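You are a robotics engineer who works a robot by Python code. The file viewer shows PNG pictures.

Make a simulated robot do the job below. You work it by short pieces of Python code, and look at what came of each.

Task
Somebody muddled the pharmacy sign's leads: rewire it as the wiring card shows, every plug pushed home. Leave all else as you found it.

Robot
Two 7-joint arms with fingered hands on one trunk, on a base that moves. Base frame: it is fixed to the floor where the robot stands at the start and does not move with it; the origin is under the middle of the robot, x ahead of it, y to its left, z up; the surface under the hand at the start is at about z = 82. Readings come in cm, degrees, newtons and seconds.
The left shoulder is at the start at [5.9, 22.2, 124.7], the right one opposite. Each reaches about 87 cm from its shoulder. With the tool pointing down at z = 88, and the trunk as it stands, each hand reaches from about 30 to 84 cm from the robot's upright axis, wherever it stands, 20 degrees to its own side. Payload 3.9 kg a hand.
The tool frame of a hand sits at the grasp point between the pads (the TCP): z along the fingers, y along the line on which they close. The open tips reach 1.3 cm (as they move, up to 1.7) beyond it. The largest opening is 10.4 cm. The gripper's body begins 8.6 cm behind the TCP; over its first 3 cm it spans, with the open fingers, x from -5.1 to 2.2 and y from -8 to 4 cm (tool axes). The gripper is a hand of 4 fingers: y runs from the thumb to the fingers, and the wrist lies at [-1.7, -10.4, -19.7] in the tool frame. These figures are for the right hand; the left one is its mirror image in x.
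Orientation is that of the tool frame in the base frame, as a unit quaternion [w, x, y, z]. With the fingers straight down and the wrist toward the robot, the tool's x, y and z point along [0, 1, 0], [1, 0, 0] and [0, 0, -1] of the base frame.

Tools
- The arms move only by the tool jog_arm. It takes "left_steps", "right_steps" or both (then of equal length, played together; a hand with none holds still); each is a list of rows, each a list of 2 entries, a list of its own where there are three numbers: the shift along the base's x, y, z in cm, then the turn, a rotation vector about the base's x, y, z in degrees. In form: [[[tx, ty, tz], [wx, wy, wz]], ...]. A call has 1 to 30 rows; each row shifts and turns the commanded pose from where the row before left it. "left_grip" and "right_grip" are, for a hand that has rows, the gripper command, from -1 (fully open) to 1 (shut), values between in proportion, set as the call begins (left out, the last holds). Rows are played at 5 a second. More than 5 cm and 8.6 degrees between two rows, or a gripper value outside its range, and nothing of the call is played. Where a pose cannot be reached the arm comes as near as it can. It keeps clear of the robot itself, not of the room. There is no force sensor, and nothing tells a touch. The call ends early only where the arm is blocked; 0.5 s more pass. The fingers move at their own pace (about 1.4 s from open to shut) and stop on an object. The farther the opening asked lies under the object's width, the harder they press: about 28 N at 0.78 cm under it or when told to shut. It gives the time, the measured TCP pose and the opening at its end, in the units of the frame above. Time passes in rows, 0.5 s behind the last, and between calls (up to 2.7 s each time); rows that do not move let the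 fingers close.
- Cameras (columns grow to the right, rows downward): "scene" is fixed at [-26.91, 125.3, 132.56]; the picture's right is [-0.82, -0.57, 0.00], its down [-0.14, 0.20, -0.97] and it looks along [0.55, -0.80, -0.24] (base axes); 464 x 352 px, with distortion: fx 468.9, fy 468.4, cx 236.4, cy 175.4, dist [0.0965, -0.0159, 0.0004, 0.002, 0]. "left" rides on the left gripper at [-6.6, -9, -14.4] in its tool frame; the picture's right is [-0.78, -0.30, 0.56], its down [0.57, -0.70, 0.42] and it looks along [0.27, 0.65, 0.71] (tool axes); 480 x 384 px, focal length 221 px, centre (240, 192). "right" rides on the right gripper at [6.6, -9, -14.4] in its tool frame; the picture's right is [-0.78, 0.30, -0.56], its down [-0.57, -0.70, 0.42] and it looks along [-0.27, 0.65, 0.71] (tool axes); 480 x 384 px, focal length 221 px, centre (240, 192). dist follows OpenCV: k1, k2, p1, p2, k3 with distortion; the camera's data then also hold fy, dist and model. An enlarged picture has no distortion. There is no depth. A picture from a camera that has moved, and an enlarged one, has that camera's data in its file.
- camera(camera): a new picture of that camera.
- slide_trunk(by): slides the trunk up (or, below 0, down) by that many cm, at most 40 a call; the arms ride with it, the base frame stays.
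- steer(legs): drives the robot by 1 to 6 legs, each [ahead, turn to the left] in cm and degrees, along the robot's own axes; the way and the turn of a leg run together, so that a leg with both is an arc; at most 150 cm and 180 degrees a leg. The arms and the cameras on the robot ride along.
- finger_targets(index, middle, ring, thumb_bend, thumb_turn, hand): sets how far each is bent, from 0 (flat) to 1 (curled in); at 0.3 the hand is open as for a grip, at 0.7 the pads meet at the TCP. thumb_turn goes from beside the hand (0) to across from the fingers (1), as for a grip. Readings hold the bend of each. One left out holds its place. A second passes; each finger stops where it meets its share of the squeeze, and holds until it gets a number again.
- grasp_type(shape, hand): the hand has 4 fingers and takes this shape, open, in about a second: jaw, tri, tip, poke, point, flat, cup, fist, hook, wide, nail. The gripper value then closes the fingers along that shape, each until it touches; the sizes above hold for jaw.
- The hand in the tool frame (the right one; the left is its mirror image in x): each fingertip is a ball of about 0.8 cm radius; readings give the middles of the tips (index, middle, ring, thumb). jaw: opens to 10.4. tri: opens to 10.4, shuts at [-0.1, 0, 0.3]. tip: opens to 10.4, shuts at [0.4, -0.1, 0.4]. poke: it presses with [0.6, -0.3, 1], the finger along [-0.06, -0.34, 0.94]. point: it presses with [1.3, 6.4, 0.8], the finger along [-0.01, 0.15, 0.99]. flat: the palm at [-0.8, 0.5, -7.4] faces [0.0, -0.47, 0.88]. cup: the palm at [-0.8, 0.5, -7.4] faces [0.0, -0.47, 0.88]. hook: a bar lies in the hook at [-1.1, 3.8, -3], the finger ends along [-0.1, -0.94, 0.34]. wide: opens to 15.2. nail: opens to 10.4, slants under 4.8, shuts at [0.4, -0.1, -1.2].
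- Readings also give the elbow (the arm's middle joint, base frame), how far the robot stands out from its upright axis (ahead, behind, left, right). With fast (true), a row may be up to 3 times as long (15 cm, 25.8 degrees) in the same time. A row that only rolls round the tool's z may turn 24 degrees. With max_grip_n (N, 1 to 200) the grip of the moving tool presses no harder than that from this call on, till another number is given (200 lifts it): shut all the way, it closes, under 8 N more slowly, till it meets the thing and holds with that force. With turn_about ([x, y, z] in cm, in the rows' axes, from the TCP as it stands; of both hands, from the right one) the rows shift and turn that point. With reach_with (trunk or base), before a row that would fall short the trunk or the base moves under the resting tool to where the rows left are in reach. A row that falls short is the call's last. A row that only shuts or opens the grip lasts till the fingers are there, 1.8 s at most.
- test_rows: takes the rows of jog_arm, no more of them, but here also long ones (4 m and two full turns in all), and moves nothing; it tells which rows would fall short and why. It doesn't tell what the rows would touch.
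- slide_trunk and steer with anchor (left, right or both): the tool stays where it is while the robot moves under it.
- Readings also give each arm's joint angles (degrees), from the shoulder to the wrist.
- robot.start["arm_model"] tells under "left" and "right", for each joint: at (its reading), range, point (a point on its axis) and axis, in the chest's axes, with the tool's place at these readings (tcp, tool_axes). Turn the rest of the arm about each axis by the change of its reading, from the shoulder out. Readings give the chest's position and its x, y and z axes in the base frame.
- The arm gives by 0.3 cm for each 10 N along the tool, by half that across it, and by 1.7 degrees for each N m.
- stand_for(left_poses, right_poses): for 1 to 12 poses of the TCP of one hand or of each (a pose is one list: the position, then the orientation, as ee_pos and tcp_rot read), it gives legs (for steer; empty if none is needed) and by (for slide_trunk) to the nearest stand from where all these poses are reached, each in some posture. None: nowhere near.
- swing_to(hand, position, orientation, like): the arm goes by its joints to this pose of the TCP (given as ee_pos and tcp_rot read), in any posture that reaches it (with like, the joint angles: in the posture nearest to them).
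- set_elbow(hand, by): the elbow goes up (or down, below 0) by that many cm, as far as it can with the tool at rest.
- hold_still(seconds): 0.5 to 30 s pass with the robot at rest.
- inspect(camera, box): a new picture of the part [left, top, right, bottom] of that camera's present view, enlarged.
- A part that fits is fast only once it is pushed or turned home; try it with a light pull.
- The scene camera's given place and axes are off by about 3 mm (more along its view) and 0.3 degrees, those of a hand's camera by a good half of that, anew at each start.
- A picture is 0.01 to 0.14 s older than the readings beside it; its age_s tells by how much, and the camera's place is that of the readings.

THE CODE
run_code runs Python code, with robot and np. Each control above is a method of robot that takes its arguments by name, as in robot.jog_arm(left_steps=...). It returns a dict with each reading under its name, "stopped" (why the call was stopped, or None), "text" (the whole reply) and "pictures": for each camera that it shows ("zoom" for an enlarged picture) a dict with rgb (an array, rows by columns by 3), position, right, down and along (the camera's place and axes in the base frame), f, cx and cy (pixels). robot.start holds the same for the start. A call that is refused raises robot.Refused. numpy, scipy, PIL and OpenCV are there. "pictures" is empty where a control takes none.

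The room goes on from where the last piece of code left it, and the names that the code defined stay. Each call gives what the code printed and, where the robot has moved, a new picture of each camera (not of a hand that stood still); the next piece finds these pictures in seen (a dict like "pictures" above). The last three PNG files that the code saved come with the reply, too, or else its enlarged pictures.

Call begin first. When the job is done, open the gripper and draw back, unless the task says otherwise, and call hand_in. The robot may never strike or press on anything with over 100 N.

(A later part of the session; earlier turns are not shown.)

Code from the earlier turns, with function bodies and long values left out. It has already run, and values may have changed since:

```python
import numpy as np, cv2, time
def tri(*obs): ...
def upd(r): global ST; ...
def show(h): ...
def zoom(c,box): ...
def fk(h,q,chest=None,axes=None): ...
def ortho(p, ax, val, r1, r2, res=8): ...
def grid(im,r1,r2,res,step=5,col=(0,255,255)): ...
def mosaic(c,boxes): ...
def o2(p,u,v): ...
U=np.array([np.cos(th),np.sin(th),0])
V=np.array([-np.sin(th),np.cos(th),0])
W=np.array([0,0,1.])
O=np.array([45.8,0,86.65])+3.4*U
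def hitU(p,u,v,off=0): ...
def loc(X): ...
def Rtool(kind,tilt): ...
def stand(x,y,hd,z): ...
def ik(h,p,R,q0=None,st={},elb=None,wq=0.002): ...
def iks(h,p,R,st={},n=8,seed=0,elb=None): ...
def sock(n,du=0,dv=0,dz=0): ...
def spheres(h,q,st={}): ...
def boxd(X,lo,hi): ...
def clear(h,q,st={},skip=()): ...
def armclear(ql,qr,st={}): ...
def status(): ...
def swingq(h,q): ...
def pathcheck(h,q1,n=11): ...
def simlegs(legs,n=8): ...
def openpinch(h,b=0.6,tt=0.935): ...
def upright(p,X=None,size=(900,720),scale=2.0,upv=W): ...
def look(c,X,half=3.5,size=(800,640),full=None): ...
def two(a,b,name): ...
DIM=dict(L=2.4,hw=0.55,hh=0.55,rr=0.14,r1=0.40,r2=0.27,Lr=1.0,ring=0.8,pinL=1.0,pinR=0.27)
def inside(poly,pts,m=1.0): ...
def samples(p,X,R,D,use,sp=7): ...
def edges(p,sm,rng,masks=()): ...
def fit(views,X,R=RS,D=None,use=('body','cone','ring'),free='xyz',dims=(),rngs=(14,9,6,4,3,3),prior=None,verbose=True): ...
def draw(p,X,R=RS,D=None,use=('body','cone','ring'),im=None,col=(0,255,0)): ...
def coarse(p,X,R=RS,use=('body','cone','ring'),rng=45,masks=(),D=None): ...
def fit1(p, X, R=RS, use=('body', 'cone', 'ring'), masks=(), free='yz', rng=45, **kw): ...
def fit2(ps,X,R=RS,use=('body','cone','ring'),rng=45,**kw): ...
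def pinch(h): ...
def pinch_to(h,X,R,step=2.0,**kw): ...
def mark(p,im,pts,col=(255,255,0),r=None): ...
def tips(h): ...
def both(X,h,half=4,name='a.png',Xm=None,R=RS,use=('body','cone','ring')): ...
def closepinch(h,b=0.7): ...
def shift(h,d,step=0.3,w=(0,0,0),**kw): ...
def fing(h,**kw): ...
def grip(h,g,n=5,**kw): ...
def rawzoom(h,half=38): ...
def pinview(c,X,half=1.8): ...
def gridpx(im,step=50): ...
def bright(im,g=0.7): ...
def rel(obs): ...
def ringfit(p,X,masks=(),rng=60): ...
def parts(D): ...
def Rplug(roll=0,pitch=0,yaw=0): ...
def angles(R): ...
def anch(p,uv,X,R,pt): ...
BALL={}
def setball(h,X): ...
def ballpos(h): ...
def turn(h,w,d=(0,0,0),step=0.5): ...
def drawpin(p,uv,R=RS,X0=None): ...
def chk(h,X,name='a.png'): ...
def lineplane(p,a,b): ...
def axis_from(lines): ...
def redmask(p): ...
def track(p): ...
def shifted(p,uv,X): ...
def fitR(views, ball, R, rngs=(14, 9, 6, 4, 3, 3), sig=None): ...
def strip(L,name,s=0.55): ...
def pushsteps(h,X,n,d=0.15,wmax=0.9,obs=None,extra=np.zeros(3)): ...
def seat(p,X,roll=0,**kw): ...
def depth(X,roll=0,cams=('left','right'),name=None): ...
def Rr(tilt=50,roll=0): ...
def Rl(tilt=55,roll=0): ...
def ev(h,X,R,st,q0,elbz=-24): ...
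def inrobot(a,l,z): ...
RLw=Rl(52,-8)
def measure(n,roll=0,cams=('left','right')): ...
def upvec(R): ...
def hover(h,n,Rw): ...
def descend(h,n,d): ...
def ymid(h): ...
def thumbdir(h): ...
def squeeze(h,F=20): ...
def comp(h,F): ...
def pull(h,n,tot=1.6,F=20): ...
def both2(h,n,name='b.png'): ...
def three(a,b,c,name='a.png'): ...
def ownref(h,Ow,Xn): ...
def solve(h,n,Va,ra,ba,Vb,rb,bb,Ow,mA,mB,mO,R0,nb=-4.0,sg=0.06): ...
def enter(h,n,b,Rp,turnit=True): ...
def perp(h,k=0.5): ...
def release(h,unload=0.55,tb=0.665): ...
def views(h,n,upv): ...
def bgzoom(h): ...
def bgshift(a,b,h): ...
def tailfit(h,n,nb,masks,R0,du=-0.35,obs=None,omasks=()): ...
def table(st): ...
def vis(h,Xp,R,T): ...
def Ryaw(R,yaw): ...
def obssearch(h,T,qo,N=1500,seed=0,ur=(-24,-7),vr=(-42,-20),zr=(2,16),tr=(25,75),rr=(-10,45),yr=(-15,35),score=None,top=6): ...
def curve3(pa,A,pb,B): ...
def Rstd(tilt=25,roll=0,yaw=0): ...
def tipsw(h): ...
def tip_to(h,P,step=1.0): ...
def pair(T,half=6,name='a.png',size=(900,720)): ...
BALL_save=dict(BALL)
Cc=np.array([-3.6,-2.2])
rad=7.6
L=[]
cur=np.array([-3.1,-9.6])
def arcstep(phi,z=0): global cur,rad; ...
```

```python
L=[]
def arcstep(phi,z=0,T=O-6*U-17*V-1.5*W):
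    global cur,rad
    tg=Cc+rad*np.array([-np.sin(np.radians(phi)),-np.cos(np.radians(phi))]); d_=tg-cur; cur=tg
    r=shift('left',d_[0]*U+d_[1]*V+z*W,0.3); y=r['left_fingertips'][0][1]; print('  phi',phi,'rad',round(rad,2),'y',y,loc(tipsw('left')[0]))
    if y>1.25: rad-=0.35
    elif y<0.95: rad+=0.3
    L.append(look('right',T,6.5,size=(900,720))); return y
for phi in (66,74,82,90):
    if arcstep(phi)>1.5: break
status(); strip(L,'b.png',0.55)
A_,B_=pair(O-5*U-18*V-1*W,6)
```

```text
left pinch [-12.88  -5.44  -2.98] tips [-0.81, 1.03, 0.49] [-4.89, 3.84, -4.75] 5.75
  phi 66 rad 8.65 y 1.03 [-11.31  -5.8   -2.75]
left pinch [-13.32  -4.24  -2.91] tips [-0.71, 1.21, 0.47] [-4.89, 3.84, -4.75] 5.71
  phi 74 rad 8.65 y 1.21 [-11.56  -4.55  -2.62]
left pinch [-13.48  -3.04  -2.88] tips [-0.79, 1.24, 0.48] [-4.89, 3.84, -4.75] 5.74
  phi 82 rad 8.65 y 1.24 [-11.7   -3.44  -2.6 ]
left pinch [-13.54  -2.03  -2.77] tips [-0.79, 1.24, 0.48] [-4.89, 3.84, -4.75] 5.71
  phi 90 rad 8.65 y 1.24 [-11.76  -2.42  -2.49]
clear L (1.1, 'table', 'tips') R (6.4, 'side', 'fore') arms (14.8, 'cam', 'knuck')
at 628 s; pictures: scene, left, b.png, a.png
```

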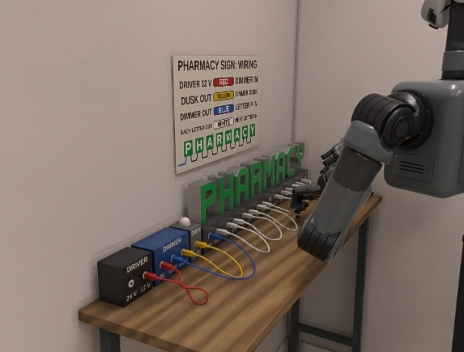

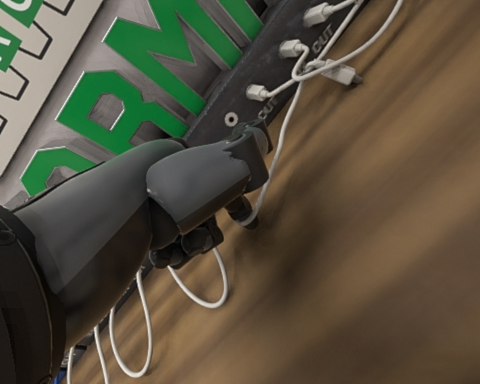

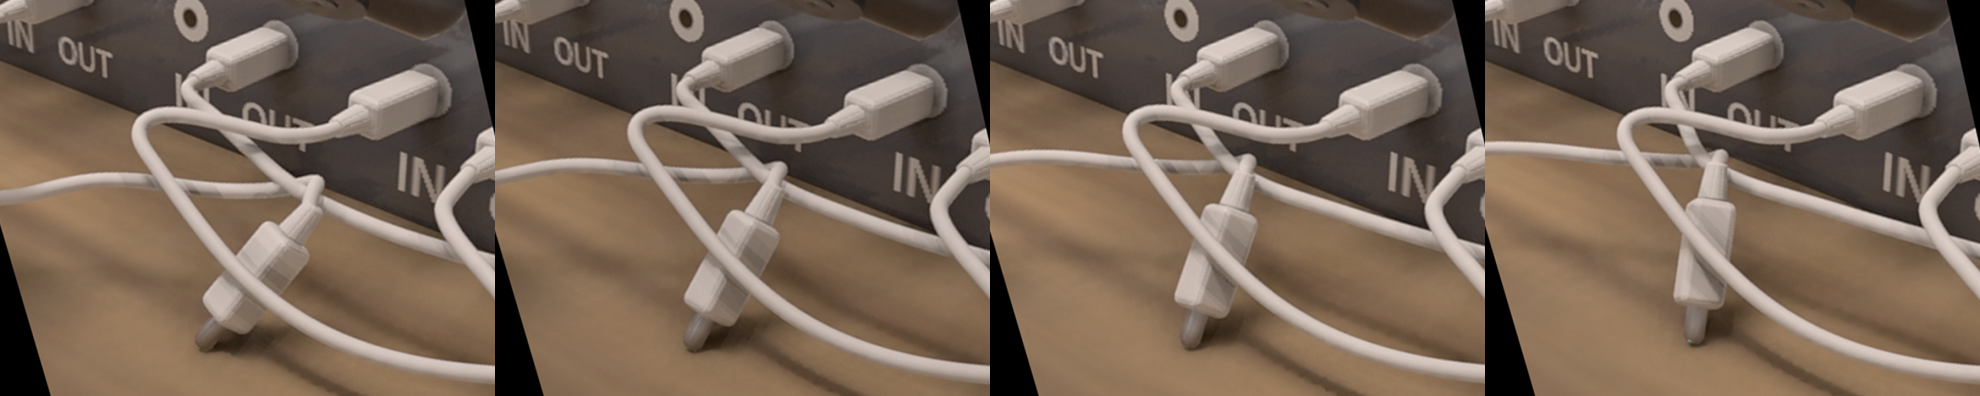

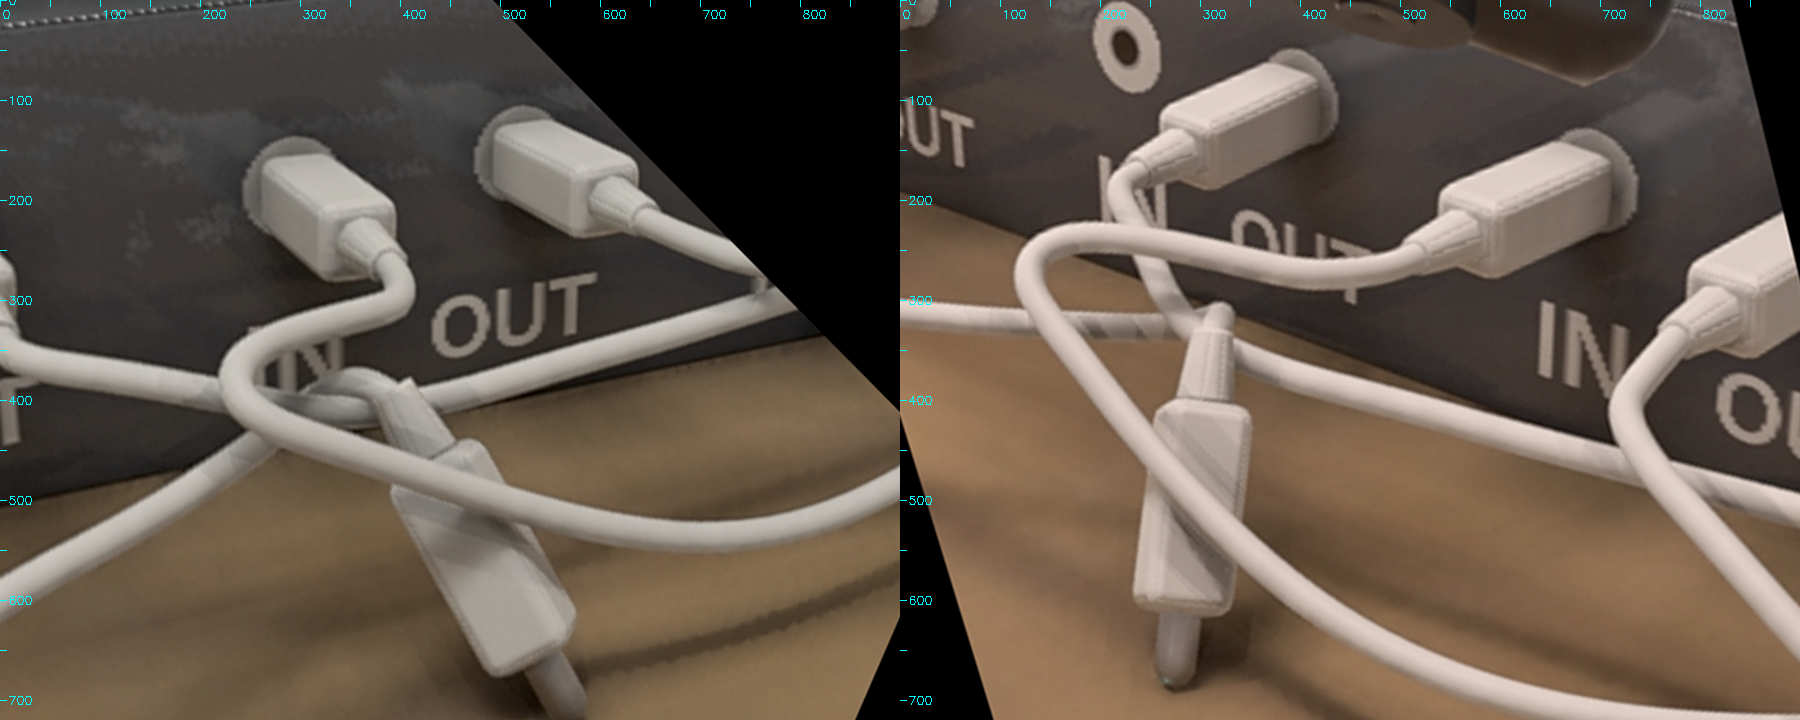

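```python
L=[]; rad=8.4
for phi in (96,102,108,114):
    if arcstep(phi)>1.55: break
status(); strip(L,'b.png',0.55)
A_,B_=pair(O-5*U-16*V-1*W,6)
```

```text
left pinch [-13.36  -1.18  -2.89] tips [-0.79, 1.24, 0.48] [-4.89, 3.84, -4.75] 5.73
  phi 96 rad 8.4 y 1.24 [-11.58  -1.58  -2.61]
left pinch [-13.16  -0.37  -2.86] tips [-0.79, 1.24, 0.48] [-4.89, 3.84, -4.75] 5.73
  phi 102 rad 8.4 y 1.24 [-11.39  -0.77  -2.58]
left pinch [-12.94   0.47  -2.81] tips [-0.79, 1.24, 0.48] [-4.89, 3.84, -4.75] 5.7
  phi 108 rad 8.4 y 1.24 [-11.16   0.08  -2.53]
left pinch [-12.71   1.24  -2.93] tips [-0.79, 1.24, 0.48] [-4.89, 3.84, -4.75] 5.7
  phi 114 rad 8.4 y 1.24 [-10.93   0.85  -2.65]
clear L (1.2, 'table', 'tips') R (6.4, 'side', 'fore') arms (17.4, 'cam', 'knuck')
at 633 s; pictures: scene, left, b.png, a.png
```

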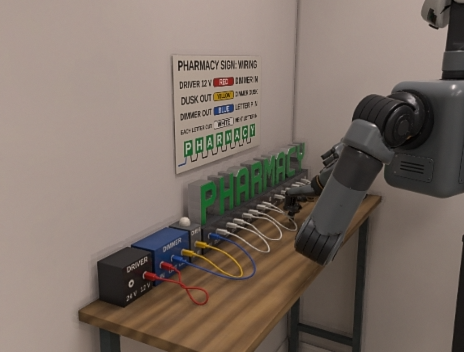

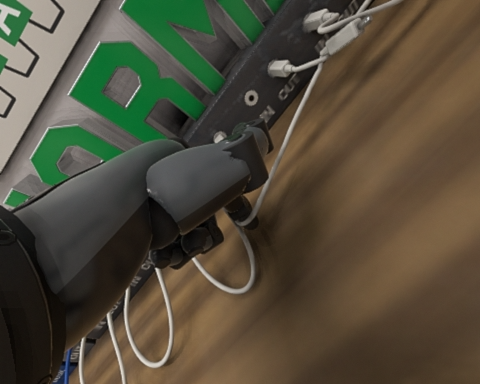

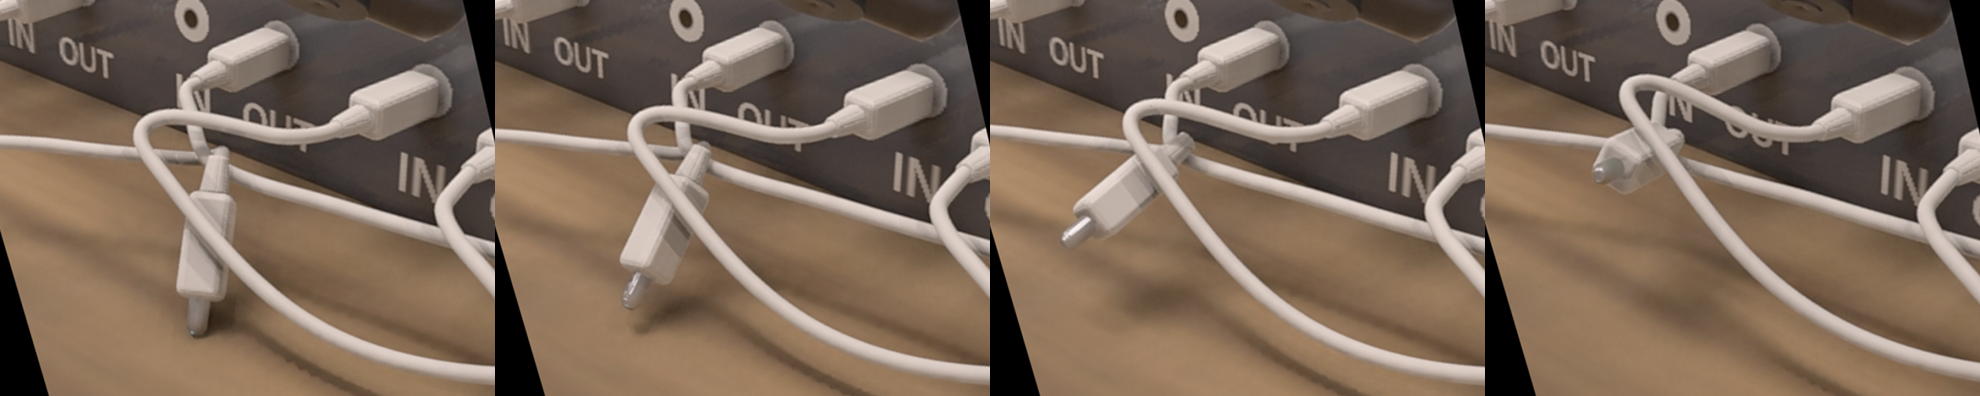

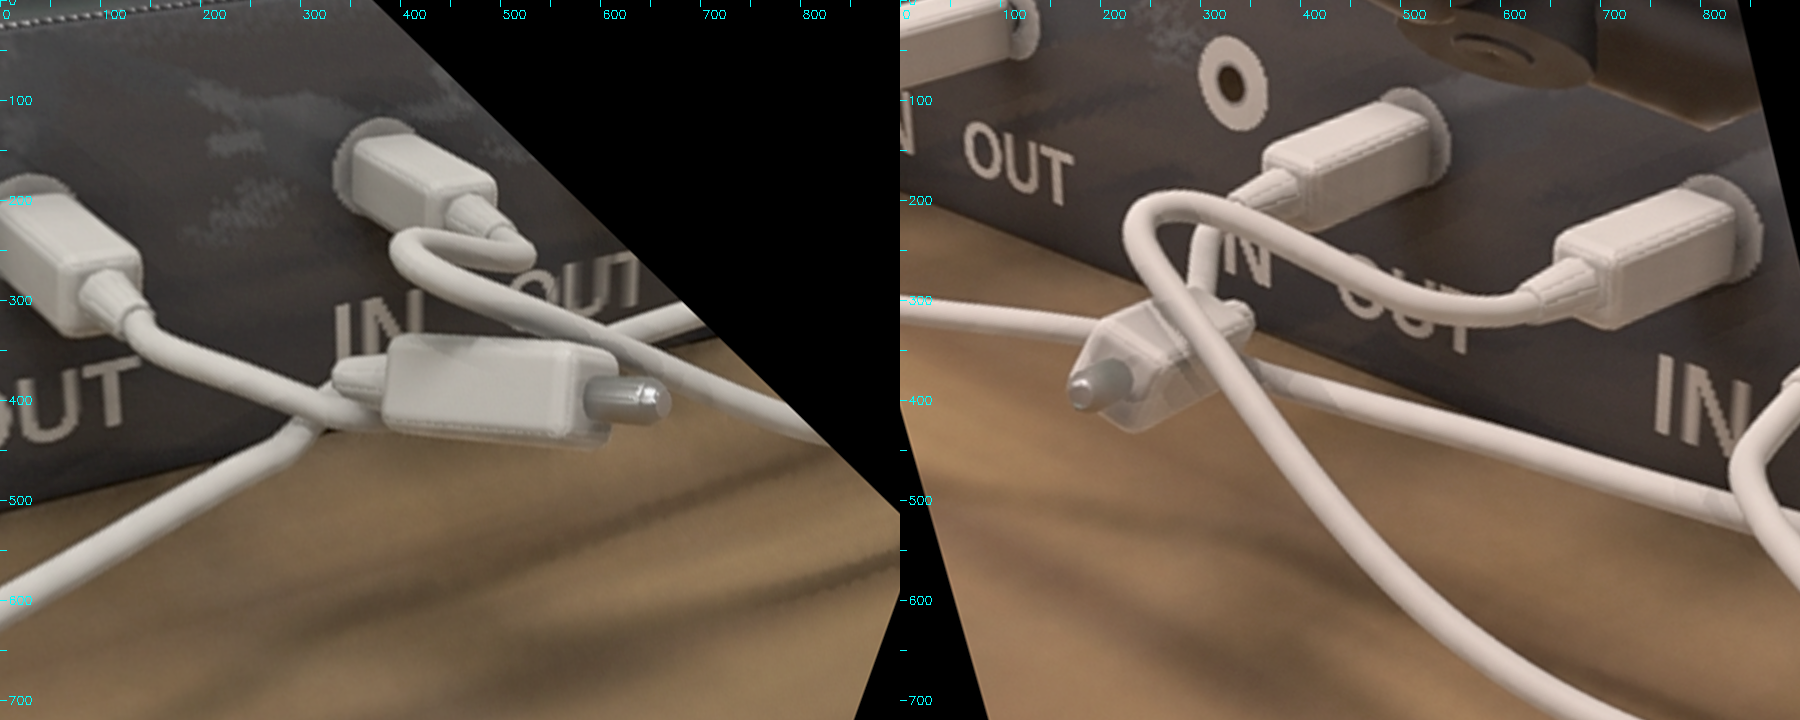

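```python
L=[]
for phi in (120,126,132,138):
    if arcstep(phi,T=O-5*U-15*V-1*W)>1.55: break
status(); strip(L,'b.png',0.55)
A_,B_=pair(O-5*U-13*V-1*W,6)
```

```text
left pinch [-12.29   1.95  -2.92] tips [-0.79, 1.24, 0.48] [-4.89, 3.84, -4.75] 5.71
  phi 120 rad 8.4 y 1.24 [-10.51   1.55  -2.64]
left pinch [-11.68   2.74  -2.88] tips [-0.79, 1.24, 0.48] [-4.89, 3.84, -4.75] 5.7
  phi 126 rad 8.4 y 1.24 [-9.9   2.34 -2.6 ]
left pinch [-11.41   3.45  -2.85] tips [-0.79, 1.24, 0.48] [-4.89, 3.84, -4.75] 5.7
  phi 132 rad 8.4 y 1.24 [-9.63  3.05 -2.57]
left pinch [-10.69   3.99  -2.81] tips [-0.79, 1.24, 0.48] [-4.89, 3.84, -4.75] 5.7
  phi 138 rad 8.4 y 1.24 [-8.92  3.6  -2.53]
clear L (1.1, 'table', 'tips') R (6.3, 'side', 'fore') arms (19.3, 'cam', 'knuck')
at 642 s; pictures: scene, left, b.png, a.png
```

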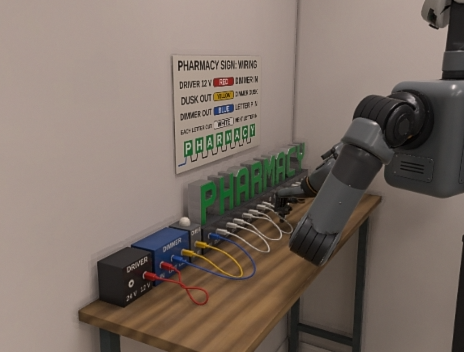

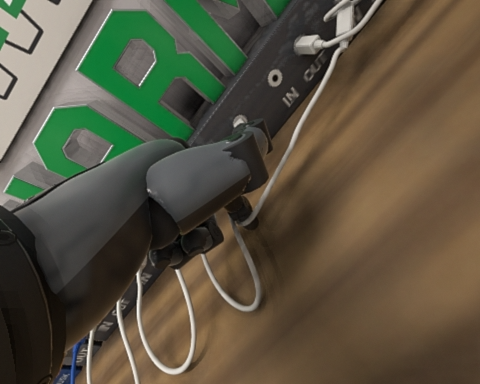

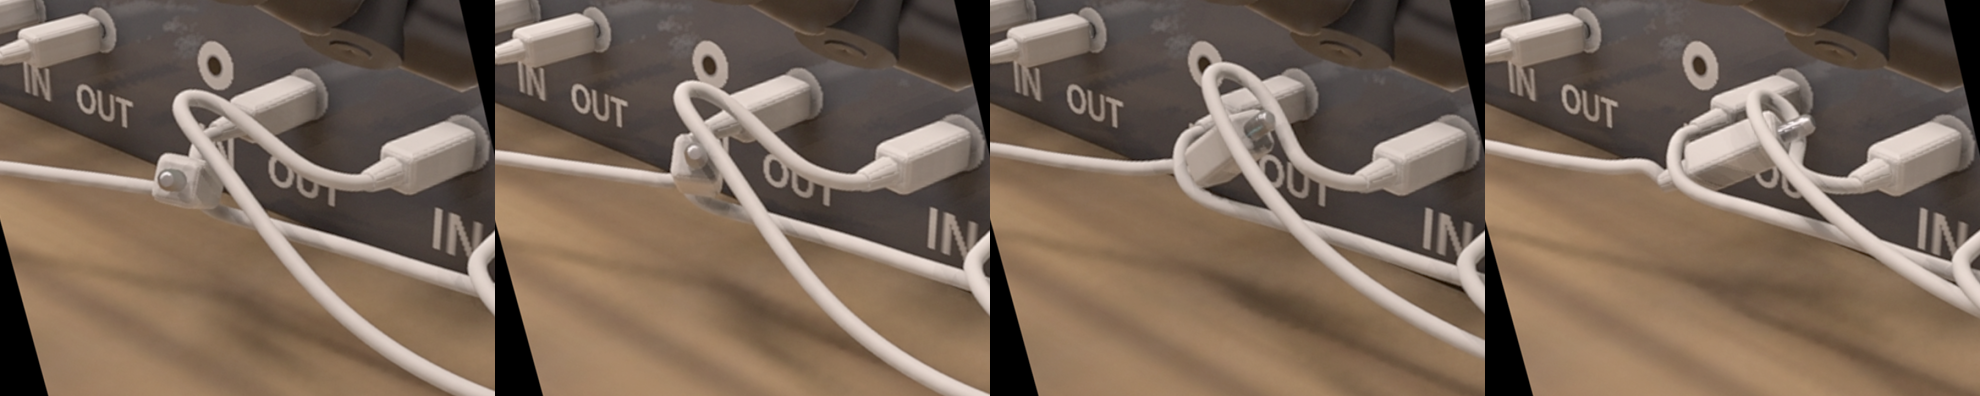

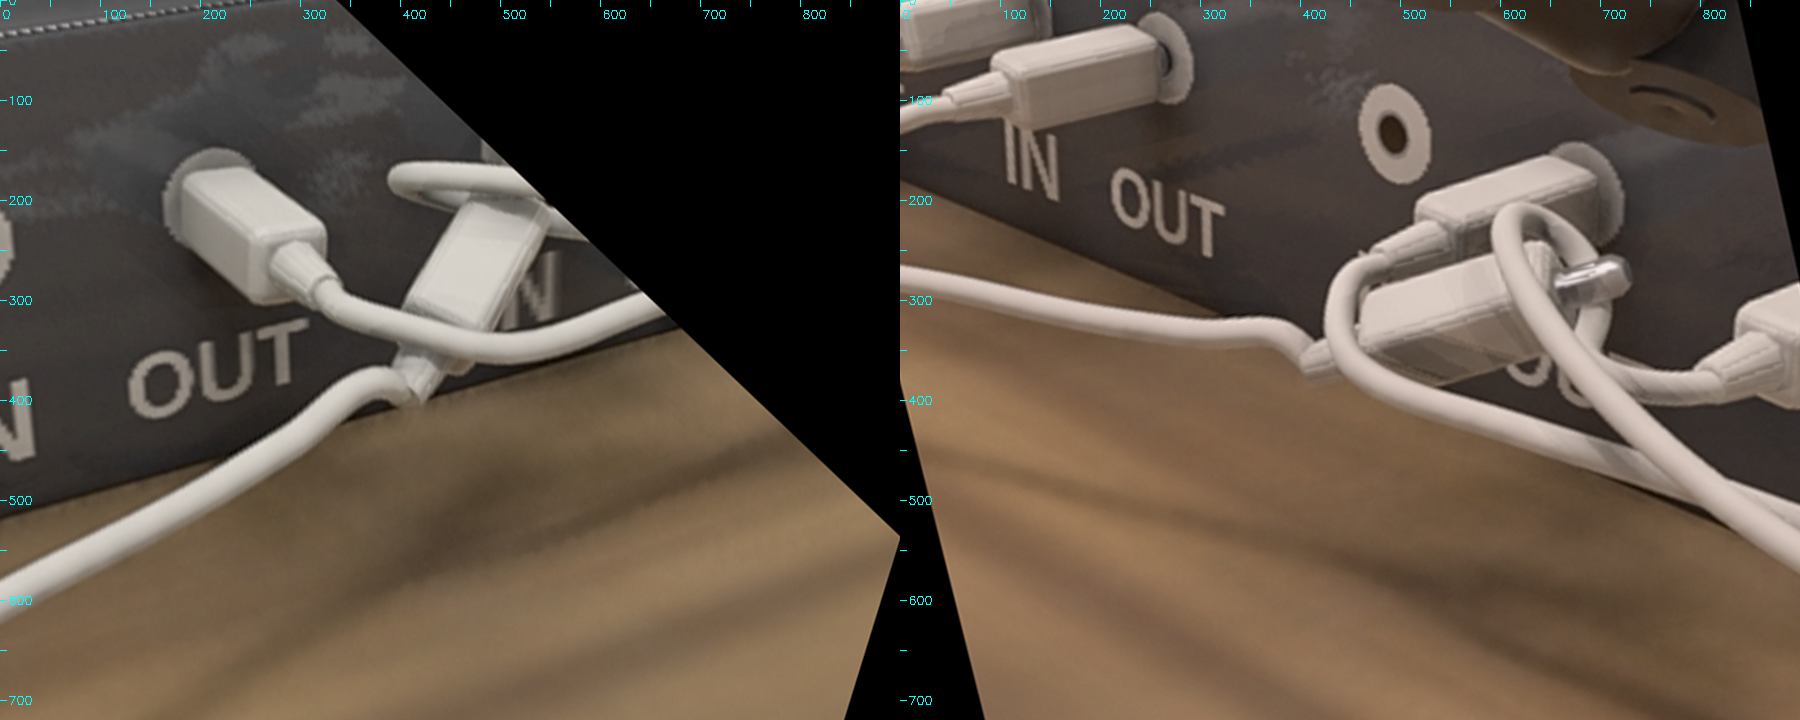

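```python
L=[]; rad=7.9
for phi in (145,152):
    arcstep(phi,T=O-5*U-13*V-1*W)
status(); strip(L,'b.png',0.55)
A_=look('left',O-6*U-6*V-1*W,9,size=(900,720)); B_=look('right',O-6*U-4*V-1*W,9,size=(900,720)); two(bright(A_['rgb'],0.8),bright(B_['rgb'],0.8),'a.png')
```

```text
left pinch [-9.71  4.35 -2.87] tips [-0.74, 1.05, 0.51] [-4.89, 3.84, -4.75] 5.77
  phi 145 rad 7.9 y 1.05 [-8.09  4.05 -2.65]
left pinch [-8.86  4.93 -3.06] tips [-0.85, 1.0, 0.53] [-4.89, 3.84, -4.75] 5.78
  phi 152 rad 7.9 y 1.0 [-7.31  4.54 -2.89]
clear L (1.1, 'table', 'tips') R (6.3, 'side', 'fore') arms (19.7, 'cam', 'knuck')
at 645 s; pictures: scene, left, b.png, a.png
```

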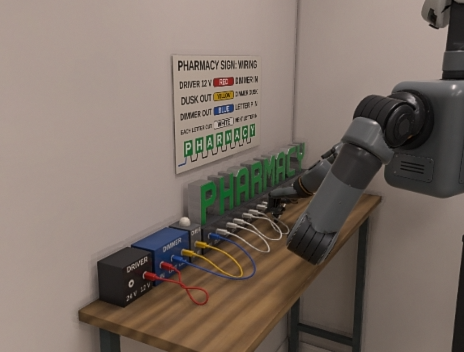

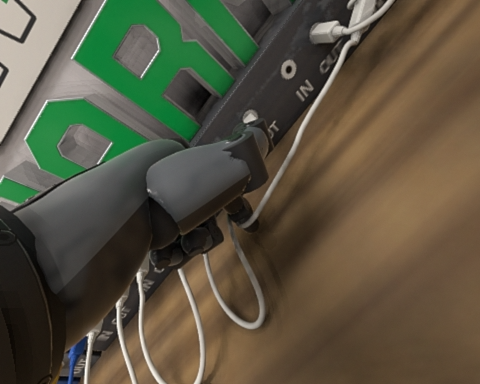

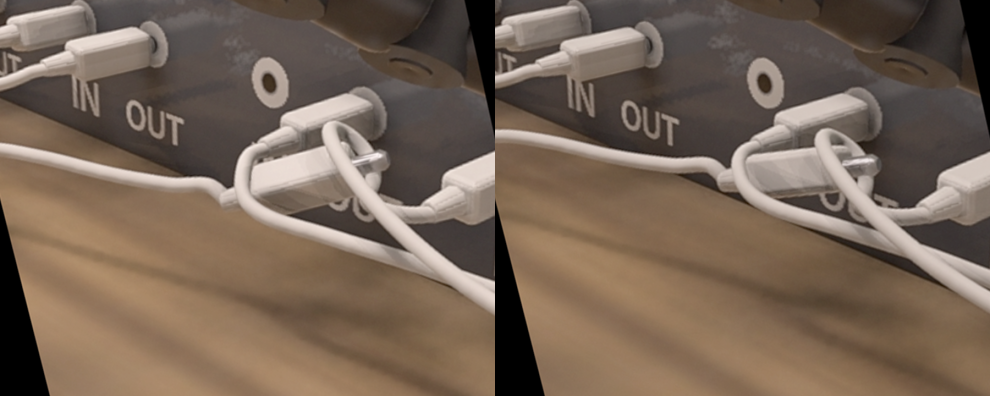

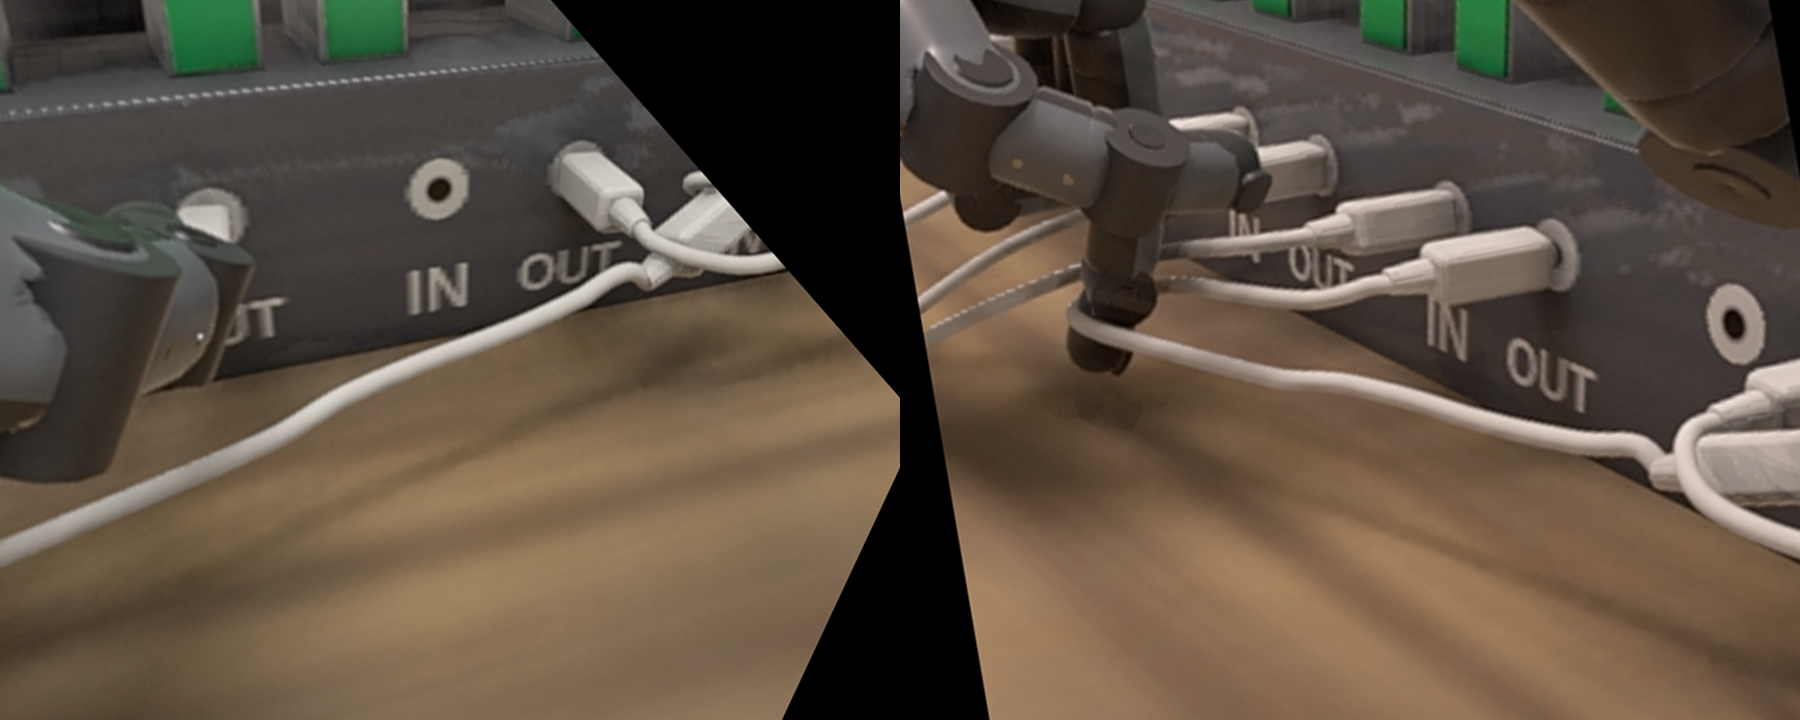

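```python
tip_to('left',(-6.6,1.0,-2.4),0.4)
tip_to('left',(-6.0,-1.0,1.5),0.5)
tip_to('left',(-4.0,-8.5,1.5),1.0); status()
A_,B_=pair(O-5*U-9*V-1.5*W,8)
```

```text
left pinch [-8.17  1.55 -2.38] tips [-0.76, 0.68, 0.37] [-4.89, 3.84, -4.75] 5.85
index tip [-6.94  1.3  -2.11]
left pinch [-7.1  -0.69  1.18] tips [-0.76, 0.68, 0.37] [-4.89, 3.84, -4.75] 5.85
index tip [-5.87 -0.94  1.45]
left pinch [-5.17 -8.15  1.34] tips [-0.76, 0.68, 0.37] [-4.89, 3.84, -4.75] 5.85
index tip [-3.94 -8.4   1.61]
clear L (1.0, 'rail', 'curl') R (6.3, 'side', 'fore') arms (5.5, 'cam', 'knuck')
at 652 s; pictures: scene, left, a.png
```

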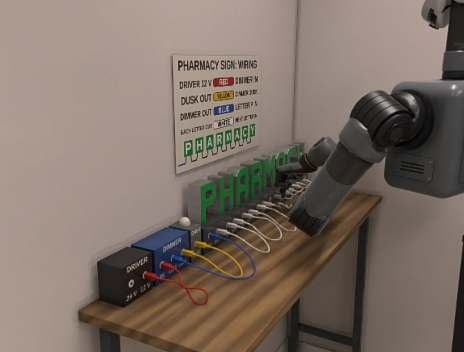

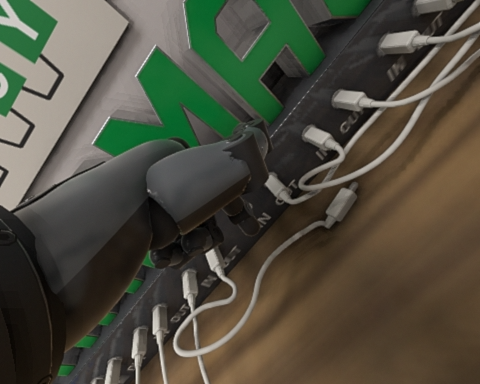

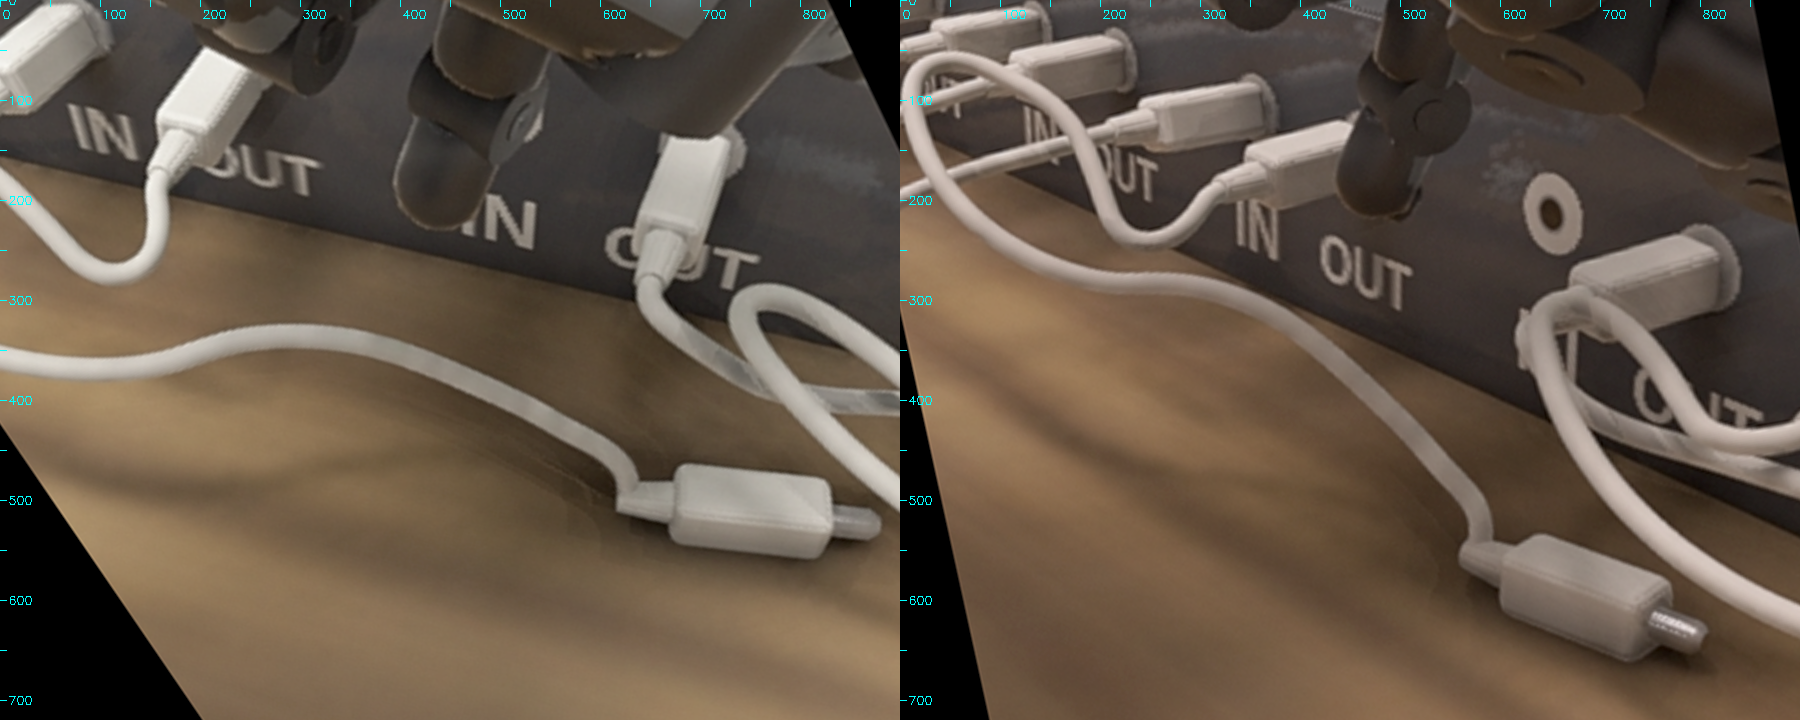

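```python
for nm_,a_,b2_ in [('ball',(866,523),(792,633)),('tail',(622,497),(566,553))]:
    Y,res=tri((A_,*a_),(B_,*b2_)); print(nm_,loc(Y),res)
c_=curve3(A_,[(100,367),(200,350),(300,335),(400,352),(500,397),(600,445)],B_,[(30,170),(100,240),(200,281),(300,288),(400,335),(500,425),(570,495),(582,535)])
```

```text
ball [ -4.27 -16.77  -3.83] [0.04 0.04]
tail [ -5.16 -12.43  -3.89] [0.01 0.01]
(100, 367) [-7.91 -3.91 -0.49] [0. 0.]
(200, 350) [-6.76 -5.09 -0.81] [0.01 0.01]
(300, 335) [-5.71 -6.46 -1.03] [0.01 0.01]
(400, 352) [-4.97 -8.03 -1.66] [0. 0.]
(500, 397) [-5.04 -9.96 -2.1 ] [0. 0.]
(600, 445) [ -5.04 -11.87  -2.7 ] [0. 0.]
at 652 s; pictures: none, as the robot has not moved
```

```python
tip_to('left',(-3.0,-9.3,0.5),0.5)
tip_to('left',(-3.1,-9.3,-3.0),0.5); status()
L=[]
for P in [(-6,-9.2,-3.1),(-9,-9,-3.2),(-12,-8.7,-3.2)]:
    tip_to('left',P,0.5); L.append(look('right',O-9*U-10*V-3*W,9,size=(900,720)))
strip(L,'b.png',0.6); status()
```

```text
left pinch [-4.22 -9.03  0.22] tips [-0.76, 0.68, 0.37] [-4.89, 3.84, -4.75] 5.85
index tip [-2.99 -9.28  0.49]
left pinch [-4.34 -9.15 -3.32] tips [-0.76, 0.68, 0.37] [-4.89, 3.84, -4.75] 5.85
index tip [-3.11 -9.39 -3.05]
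clear L (-0.2, 'rail', 'knuck') R (6.3, 'side', 'fore') arms (5.6, 'cam', 'knuck')
left pinch [-7.39 -9.02 -3.32] tips [-0.72, 0.77, 0.4] [-4.89, 3.84, -4.75] 5.85
index tip [-6.06 -9.25 -3.05]
left pinch [-10.3   -8.69  -3.57] tips [-0.72, 0.77, 0.4] [-4.89, 3.84, -4.75] 5.85
index tip [-8.97 -8.92 -3.3 ]
left pinch [-13.25  -8.46  -3.67] tips [-0.72, 0.77, 0.4] [-4.89, 3.84, -4.75] 5.85
index tip [-11.92  -8.69  -3.4 ]
clear L (0.4, 'table', 'tips') R (6.4, 'side', 'fore') arms (9.7, 'cam', 'knuck')
at 660 s; pictures: scene, left, b.png
```

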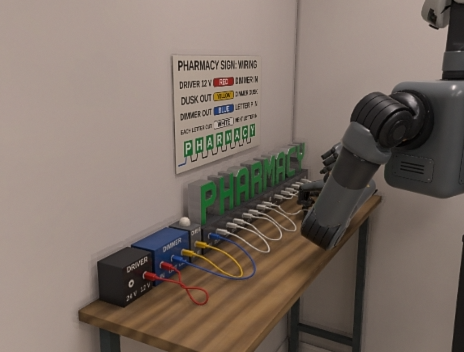

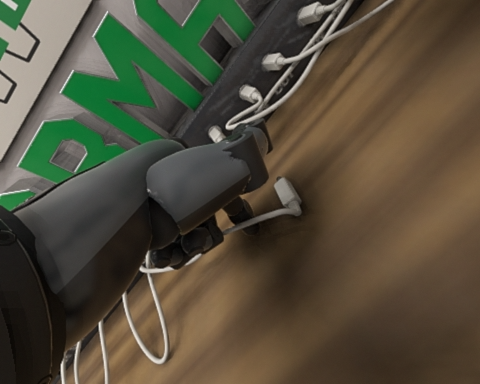

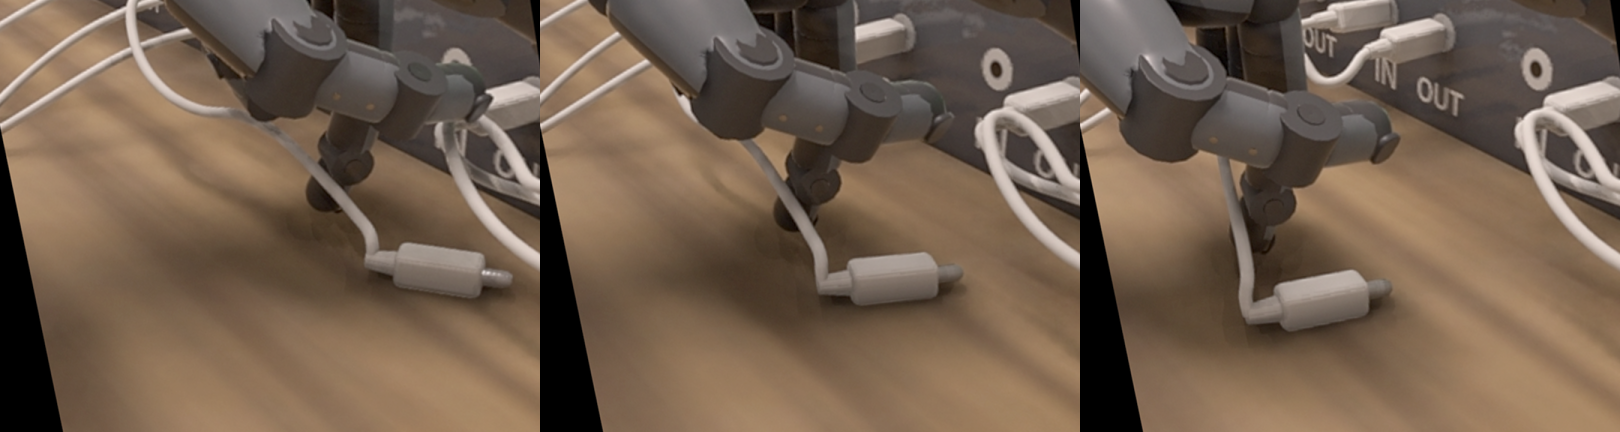

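```python
tip_to('left',(-10.3,-8.7,-2.5),0.4)
tip_to('left',(-9.5,-8.0,3),0.7)
tip_to('left',(-11,-2,9),1.5)
BALL.update(BALL_save)
fing('left',thumb_bend=0.4); fing('left',thumb_turn=0.93,index=0.61); fing('left',thumb_turn=0.93); fing('left',thumb_bend=0.585)
pinch_to('left',O-14*U+3*V+7*W,RLw,step=1.5); status(); show('left')
upd(robot.hold_still(seconds=1))
A_,B_=pair(O-12*U-10*V-3.5*W,7)
```

```text
left pinch [-11.65  -8.36  -2.47] tips [-0.72, 0.77, 0.4] [-4.89, 3.84, -4.75] 5.85
index tip [-10.32  -8.59  -2.2 ]
left pinch [-10.9   -7.96   2.79] tips [-0.72, 0.77, 0.4] [-4.89, 3.84, -4.75] 5.85
index tip [-9.57 -8.19  3.06]
left pinch [-12.35  -1.68   8.52] tips [-0.72, 0.77, 0.4] [-4.89, 3.84, -4.75] 5.85
index tip [-11.03  -1.91   8.79]
{'thumb_bend': 0.4} [0.7, 0.95, 0.97, 0.39, 0.1] [-0.72, 0.77, 0.4] [-10.17, -2.01, -6.06] 10.21 pinch [-12.38  -1.95   8.5 ]
{'thumb_turn': 0.93, 'index': 0.61} [0.61, 0.95, 0.97, 0.35, 0.44] [-0.83, 1.86, 0.42] [-7.55, -4.29, -2.3] 8.09 pinch [-12.38  -1.94   8.49]
{'thumb_turn': 0.93} [0.61, 0.95, 0.97, 0.39, 0.83] [-0.83, 1.86, 0.42] [-2.2, -4.92, 0.21] 5.51 pinch [-12.38  -1.94   8.49]
{'thumb_bend': 0.585} [0.61, 0.95, 0.97, 0.58, 0.94] [-0.83, 1.86, 0.42] [-0.95, -2.61, 0.3] 3.04 pinch [-12.38  -1.94   8.49]
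clear L (11.3, 'table', 'tips') R (6.3, 'side', 'fore') arms (19.8, 'knuck', 'knuck')
left [35.33  1.65 94.69] axes [[0.604, 0.165, 0.779], [0.093, -0.986, 0.137], [0.791, -0.01, -0.611]] w 3.04 j [20.7, 66.0, -68.8, 142.7, -26.8, -57.3, 24.4] elb [20.68, 46.66, 107.29]
at 674 s; pictures: scene, left, a.png
```

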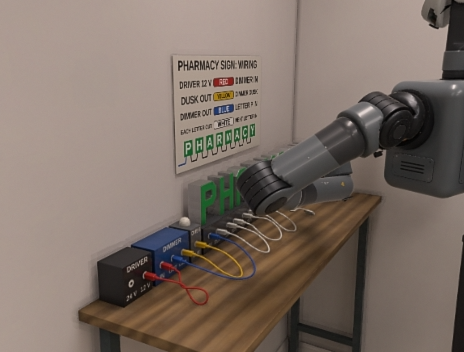

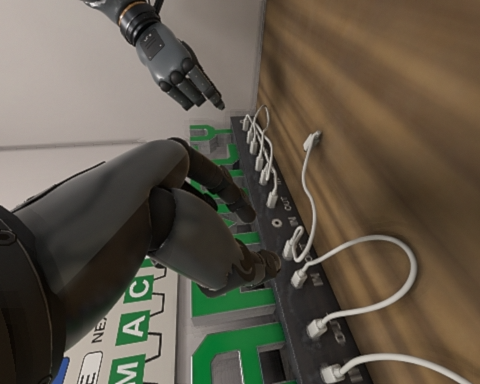

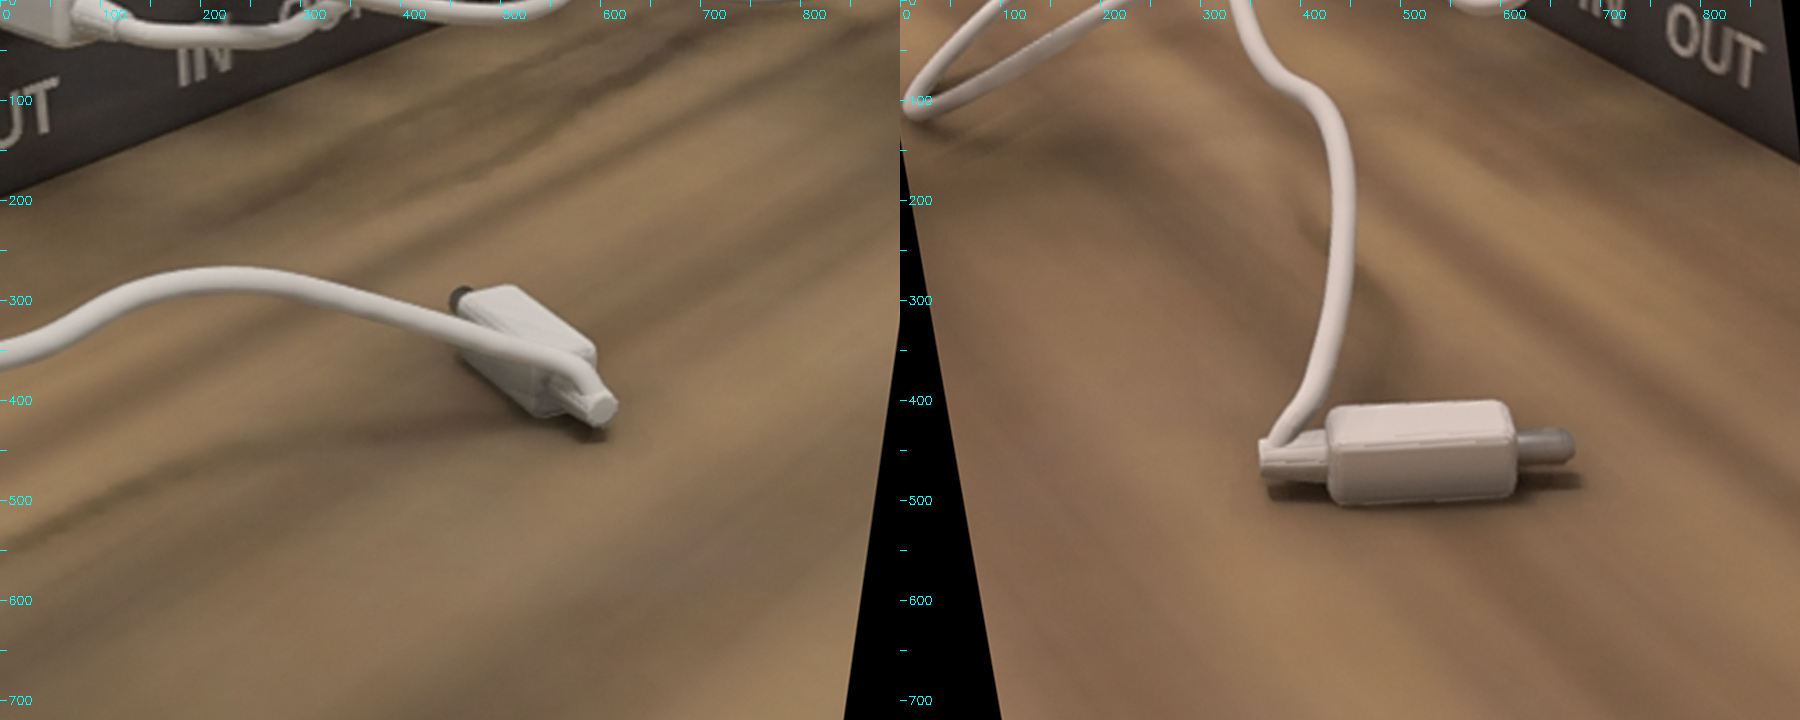

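```python
Yb,res=tri((A_,461,298),(B_,657,445)); print('ball',loc(Yb),res)
Yt,res=tri((A_,602,407),(B_,360,458)); print('tail',loc(Yt),res)
ax=(Yb-Yt)/np.linalg.norm(Yb-Yt); yaw=np.degrees(np.arctan2(ax@V,ax@U)); print('yaw',yaw,np.linalg.norm(Yb-Yt))
Rq=Rplug(0,0,yaw); Xq=Yb-Rq.apply([DIM['pinL'],0,0])
Xq,Rq,_=fit([(A_,[[(0,200),(560,330),(610,400),(540,390),(0,400)]]),(B_,[[(300,0),(480,0),(440,400),(380,445),(365,430)]])],Xq,Rq,use=('body','cone','pin'),free='xyzrpw',rngs=(10,7,5,3,3))
print(angles(Rq))
c_=curve3(A_,[(100,310),(230,278),(350,300),(450,330),(520,352),(570,368)],B_,[(340,0),(370,70),(420,105),(443,180),(438,280),(422,380),(400,415),(375,442)])
print([Rq.inv().apply(c-Xq).round(1).tolist() for c in c_])
two(draw(A_,Xq,Rq,use=('body','cone','pin'),im=bright(A_['rgb'])),draw(B_,Xq,Rq,use=('body','cone','pin'),im=bright(B_['rgb'])),'a.png')
```

```text
ball [-10.01 -12.89  -4.08] [0.01 0.01]
tail [-14.12 -11.1   -4.1 ] [0. 0.]
yaw -23.50198043834913 4.480761196144459
fit loc [-10.81 -12.55  -4.11] rot [  3.5  -0.9 -23.9] n 155 med 0.48 {}
{'yaw': np.float64(-23.9), 'pitch_down': np.float64(-0.1)}
(100, 310) [-10.27  -4.5   -1.08] [0. 0.]
(230, 278) [-10.58  -6.7   -1.3 ] [0.01 0.01]
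(350, 300) [-11.33  -8.44  -2.09] [0. 0.]
(450, 330) [-12.19  -9.77  -2.84] [0.01 0.01]
(520, 352) [-12.86 -10.66  -3.35] [0. 0.]
(570, 368) [-13.52 -11.09  -3.61] [0. 0.]
[[-2.8, 7.8, 2.6], [-2.2, 5.6, 2.5], [-2.1, 3.7, 1.8], [-2.4, 2.1, 1.1], [-2.6, 0.9, 0.7], [-3.1, 0.3, 0.5]]
at 674 s; pictures: a.png
```

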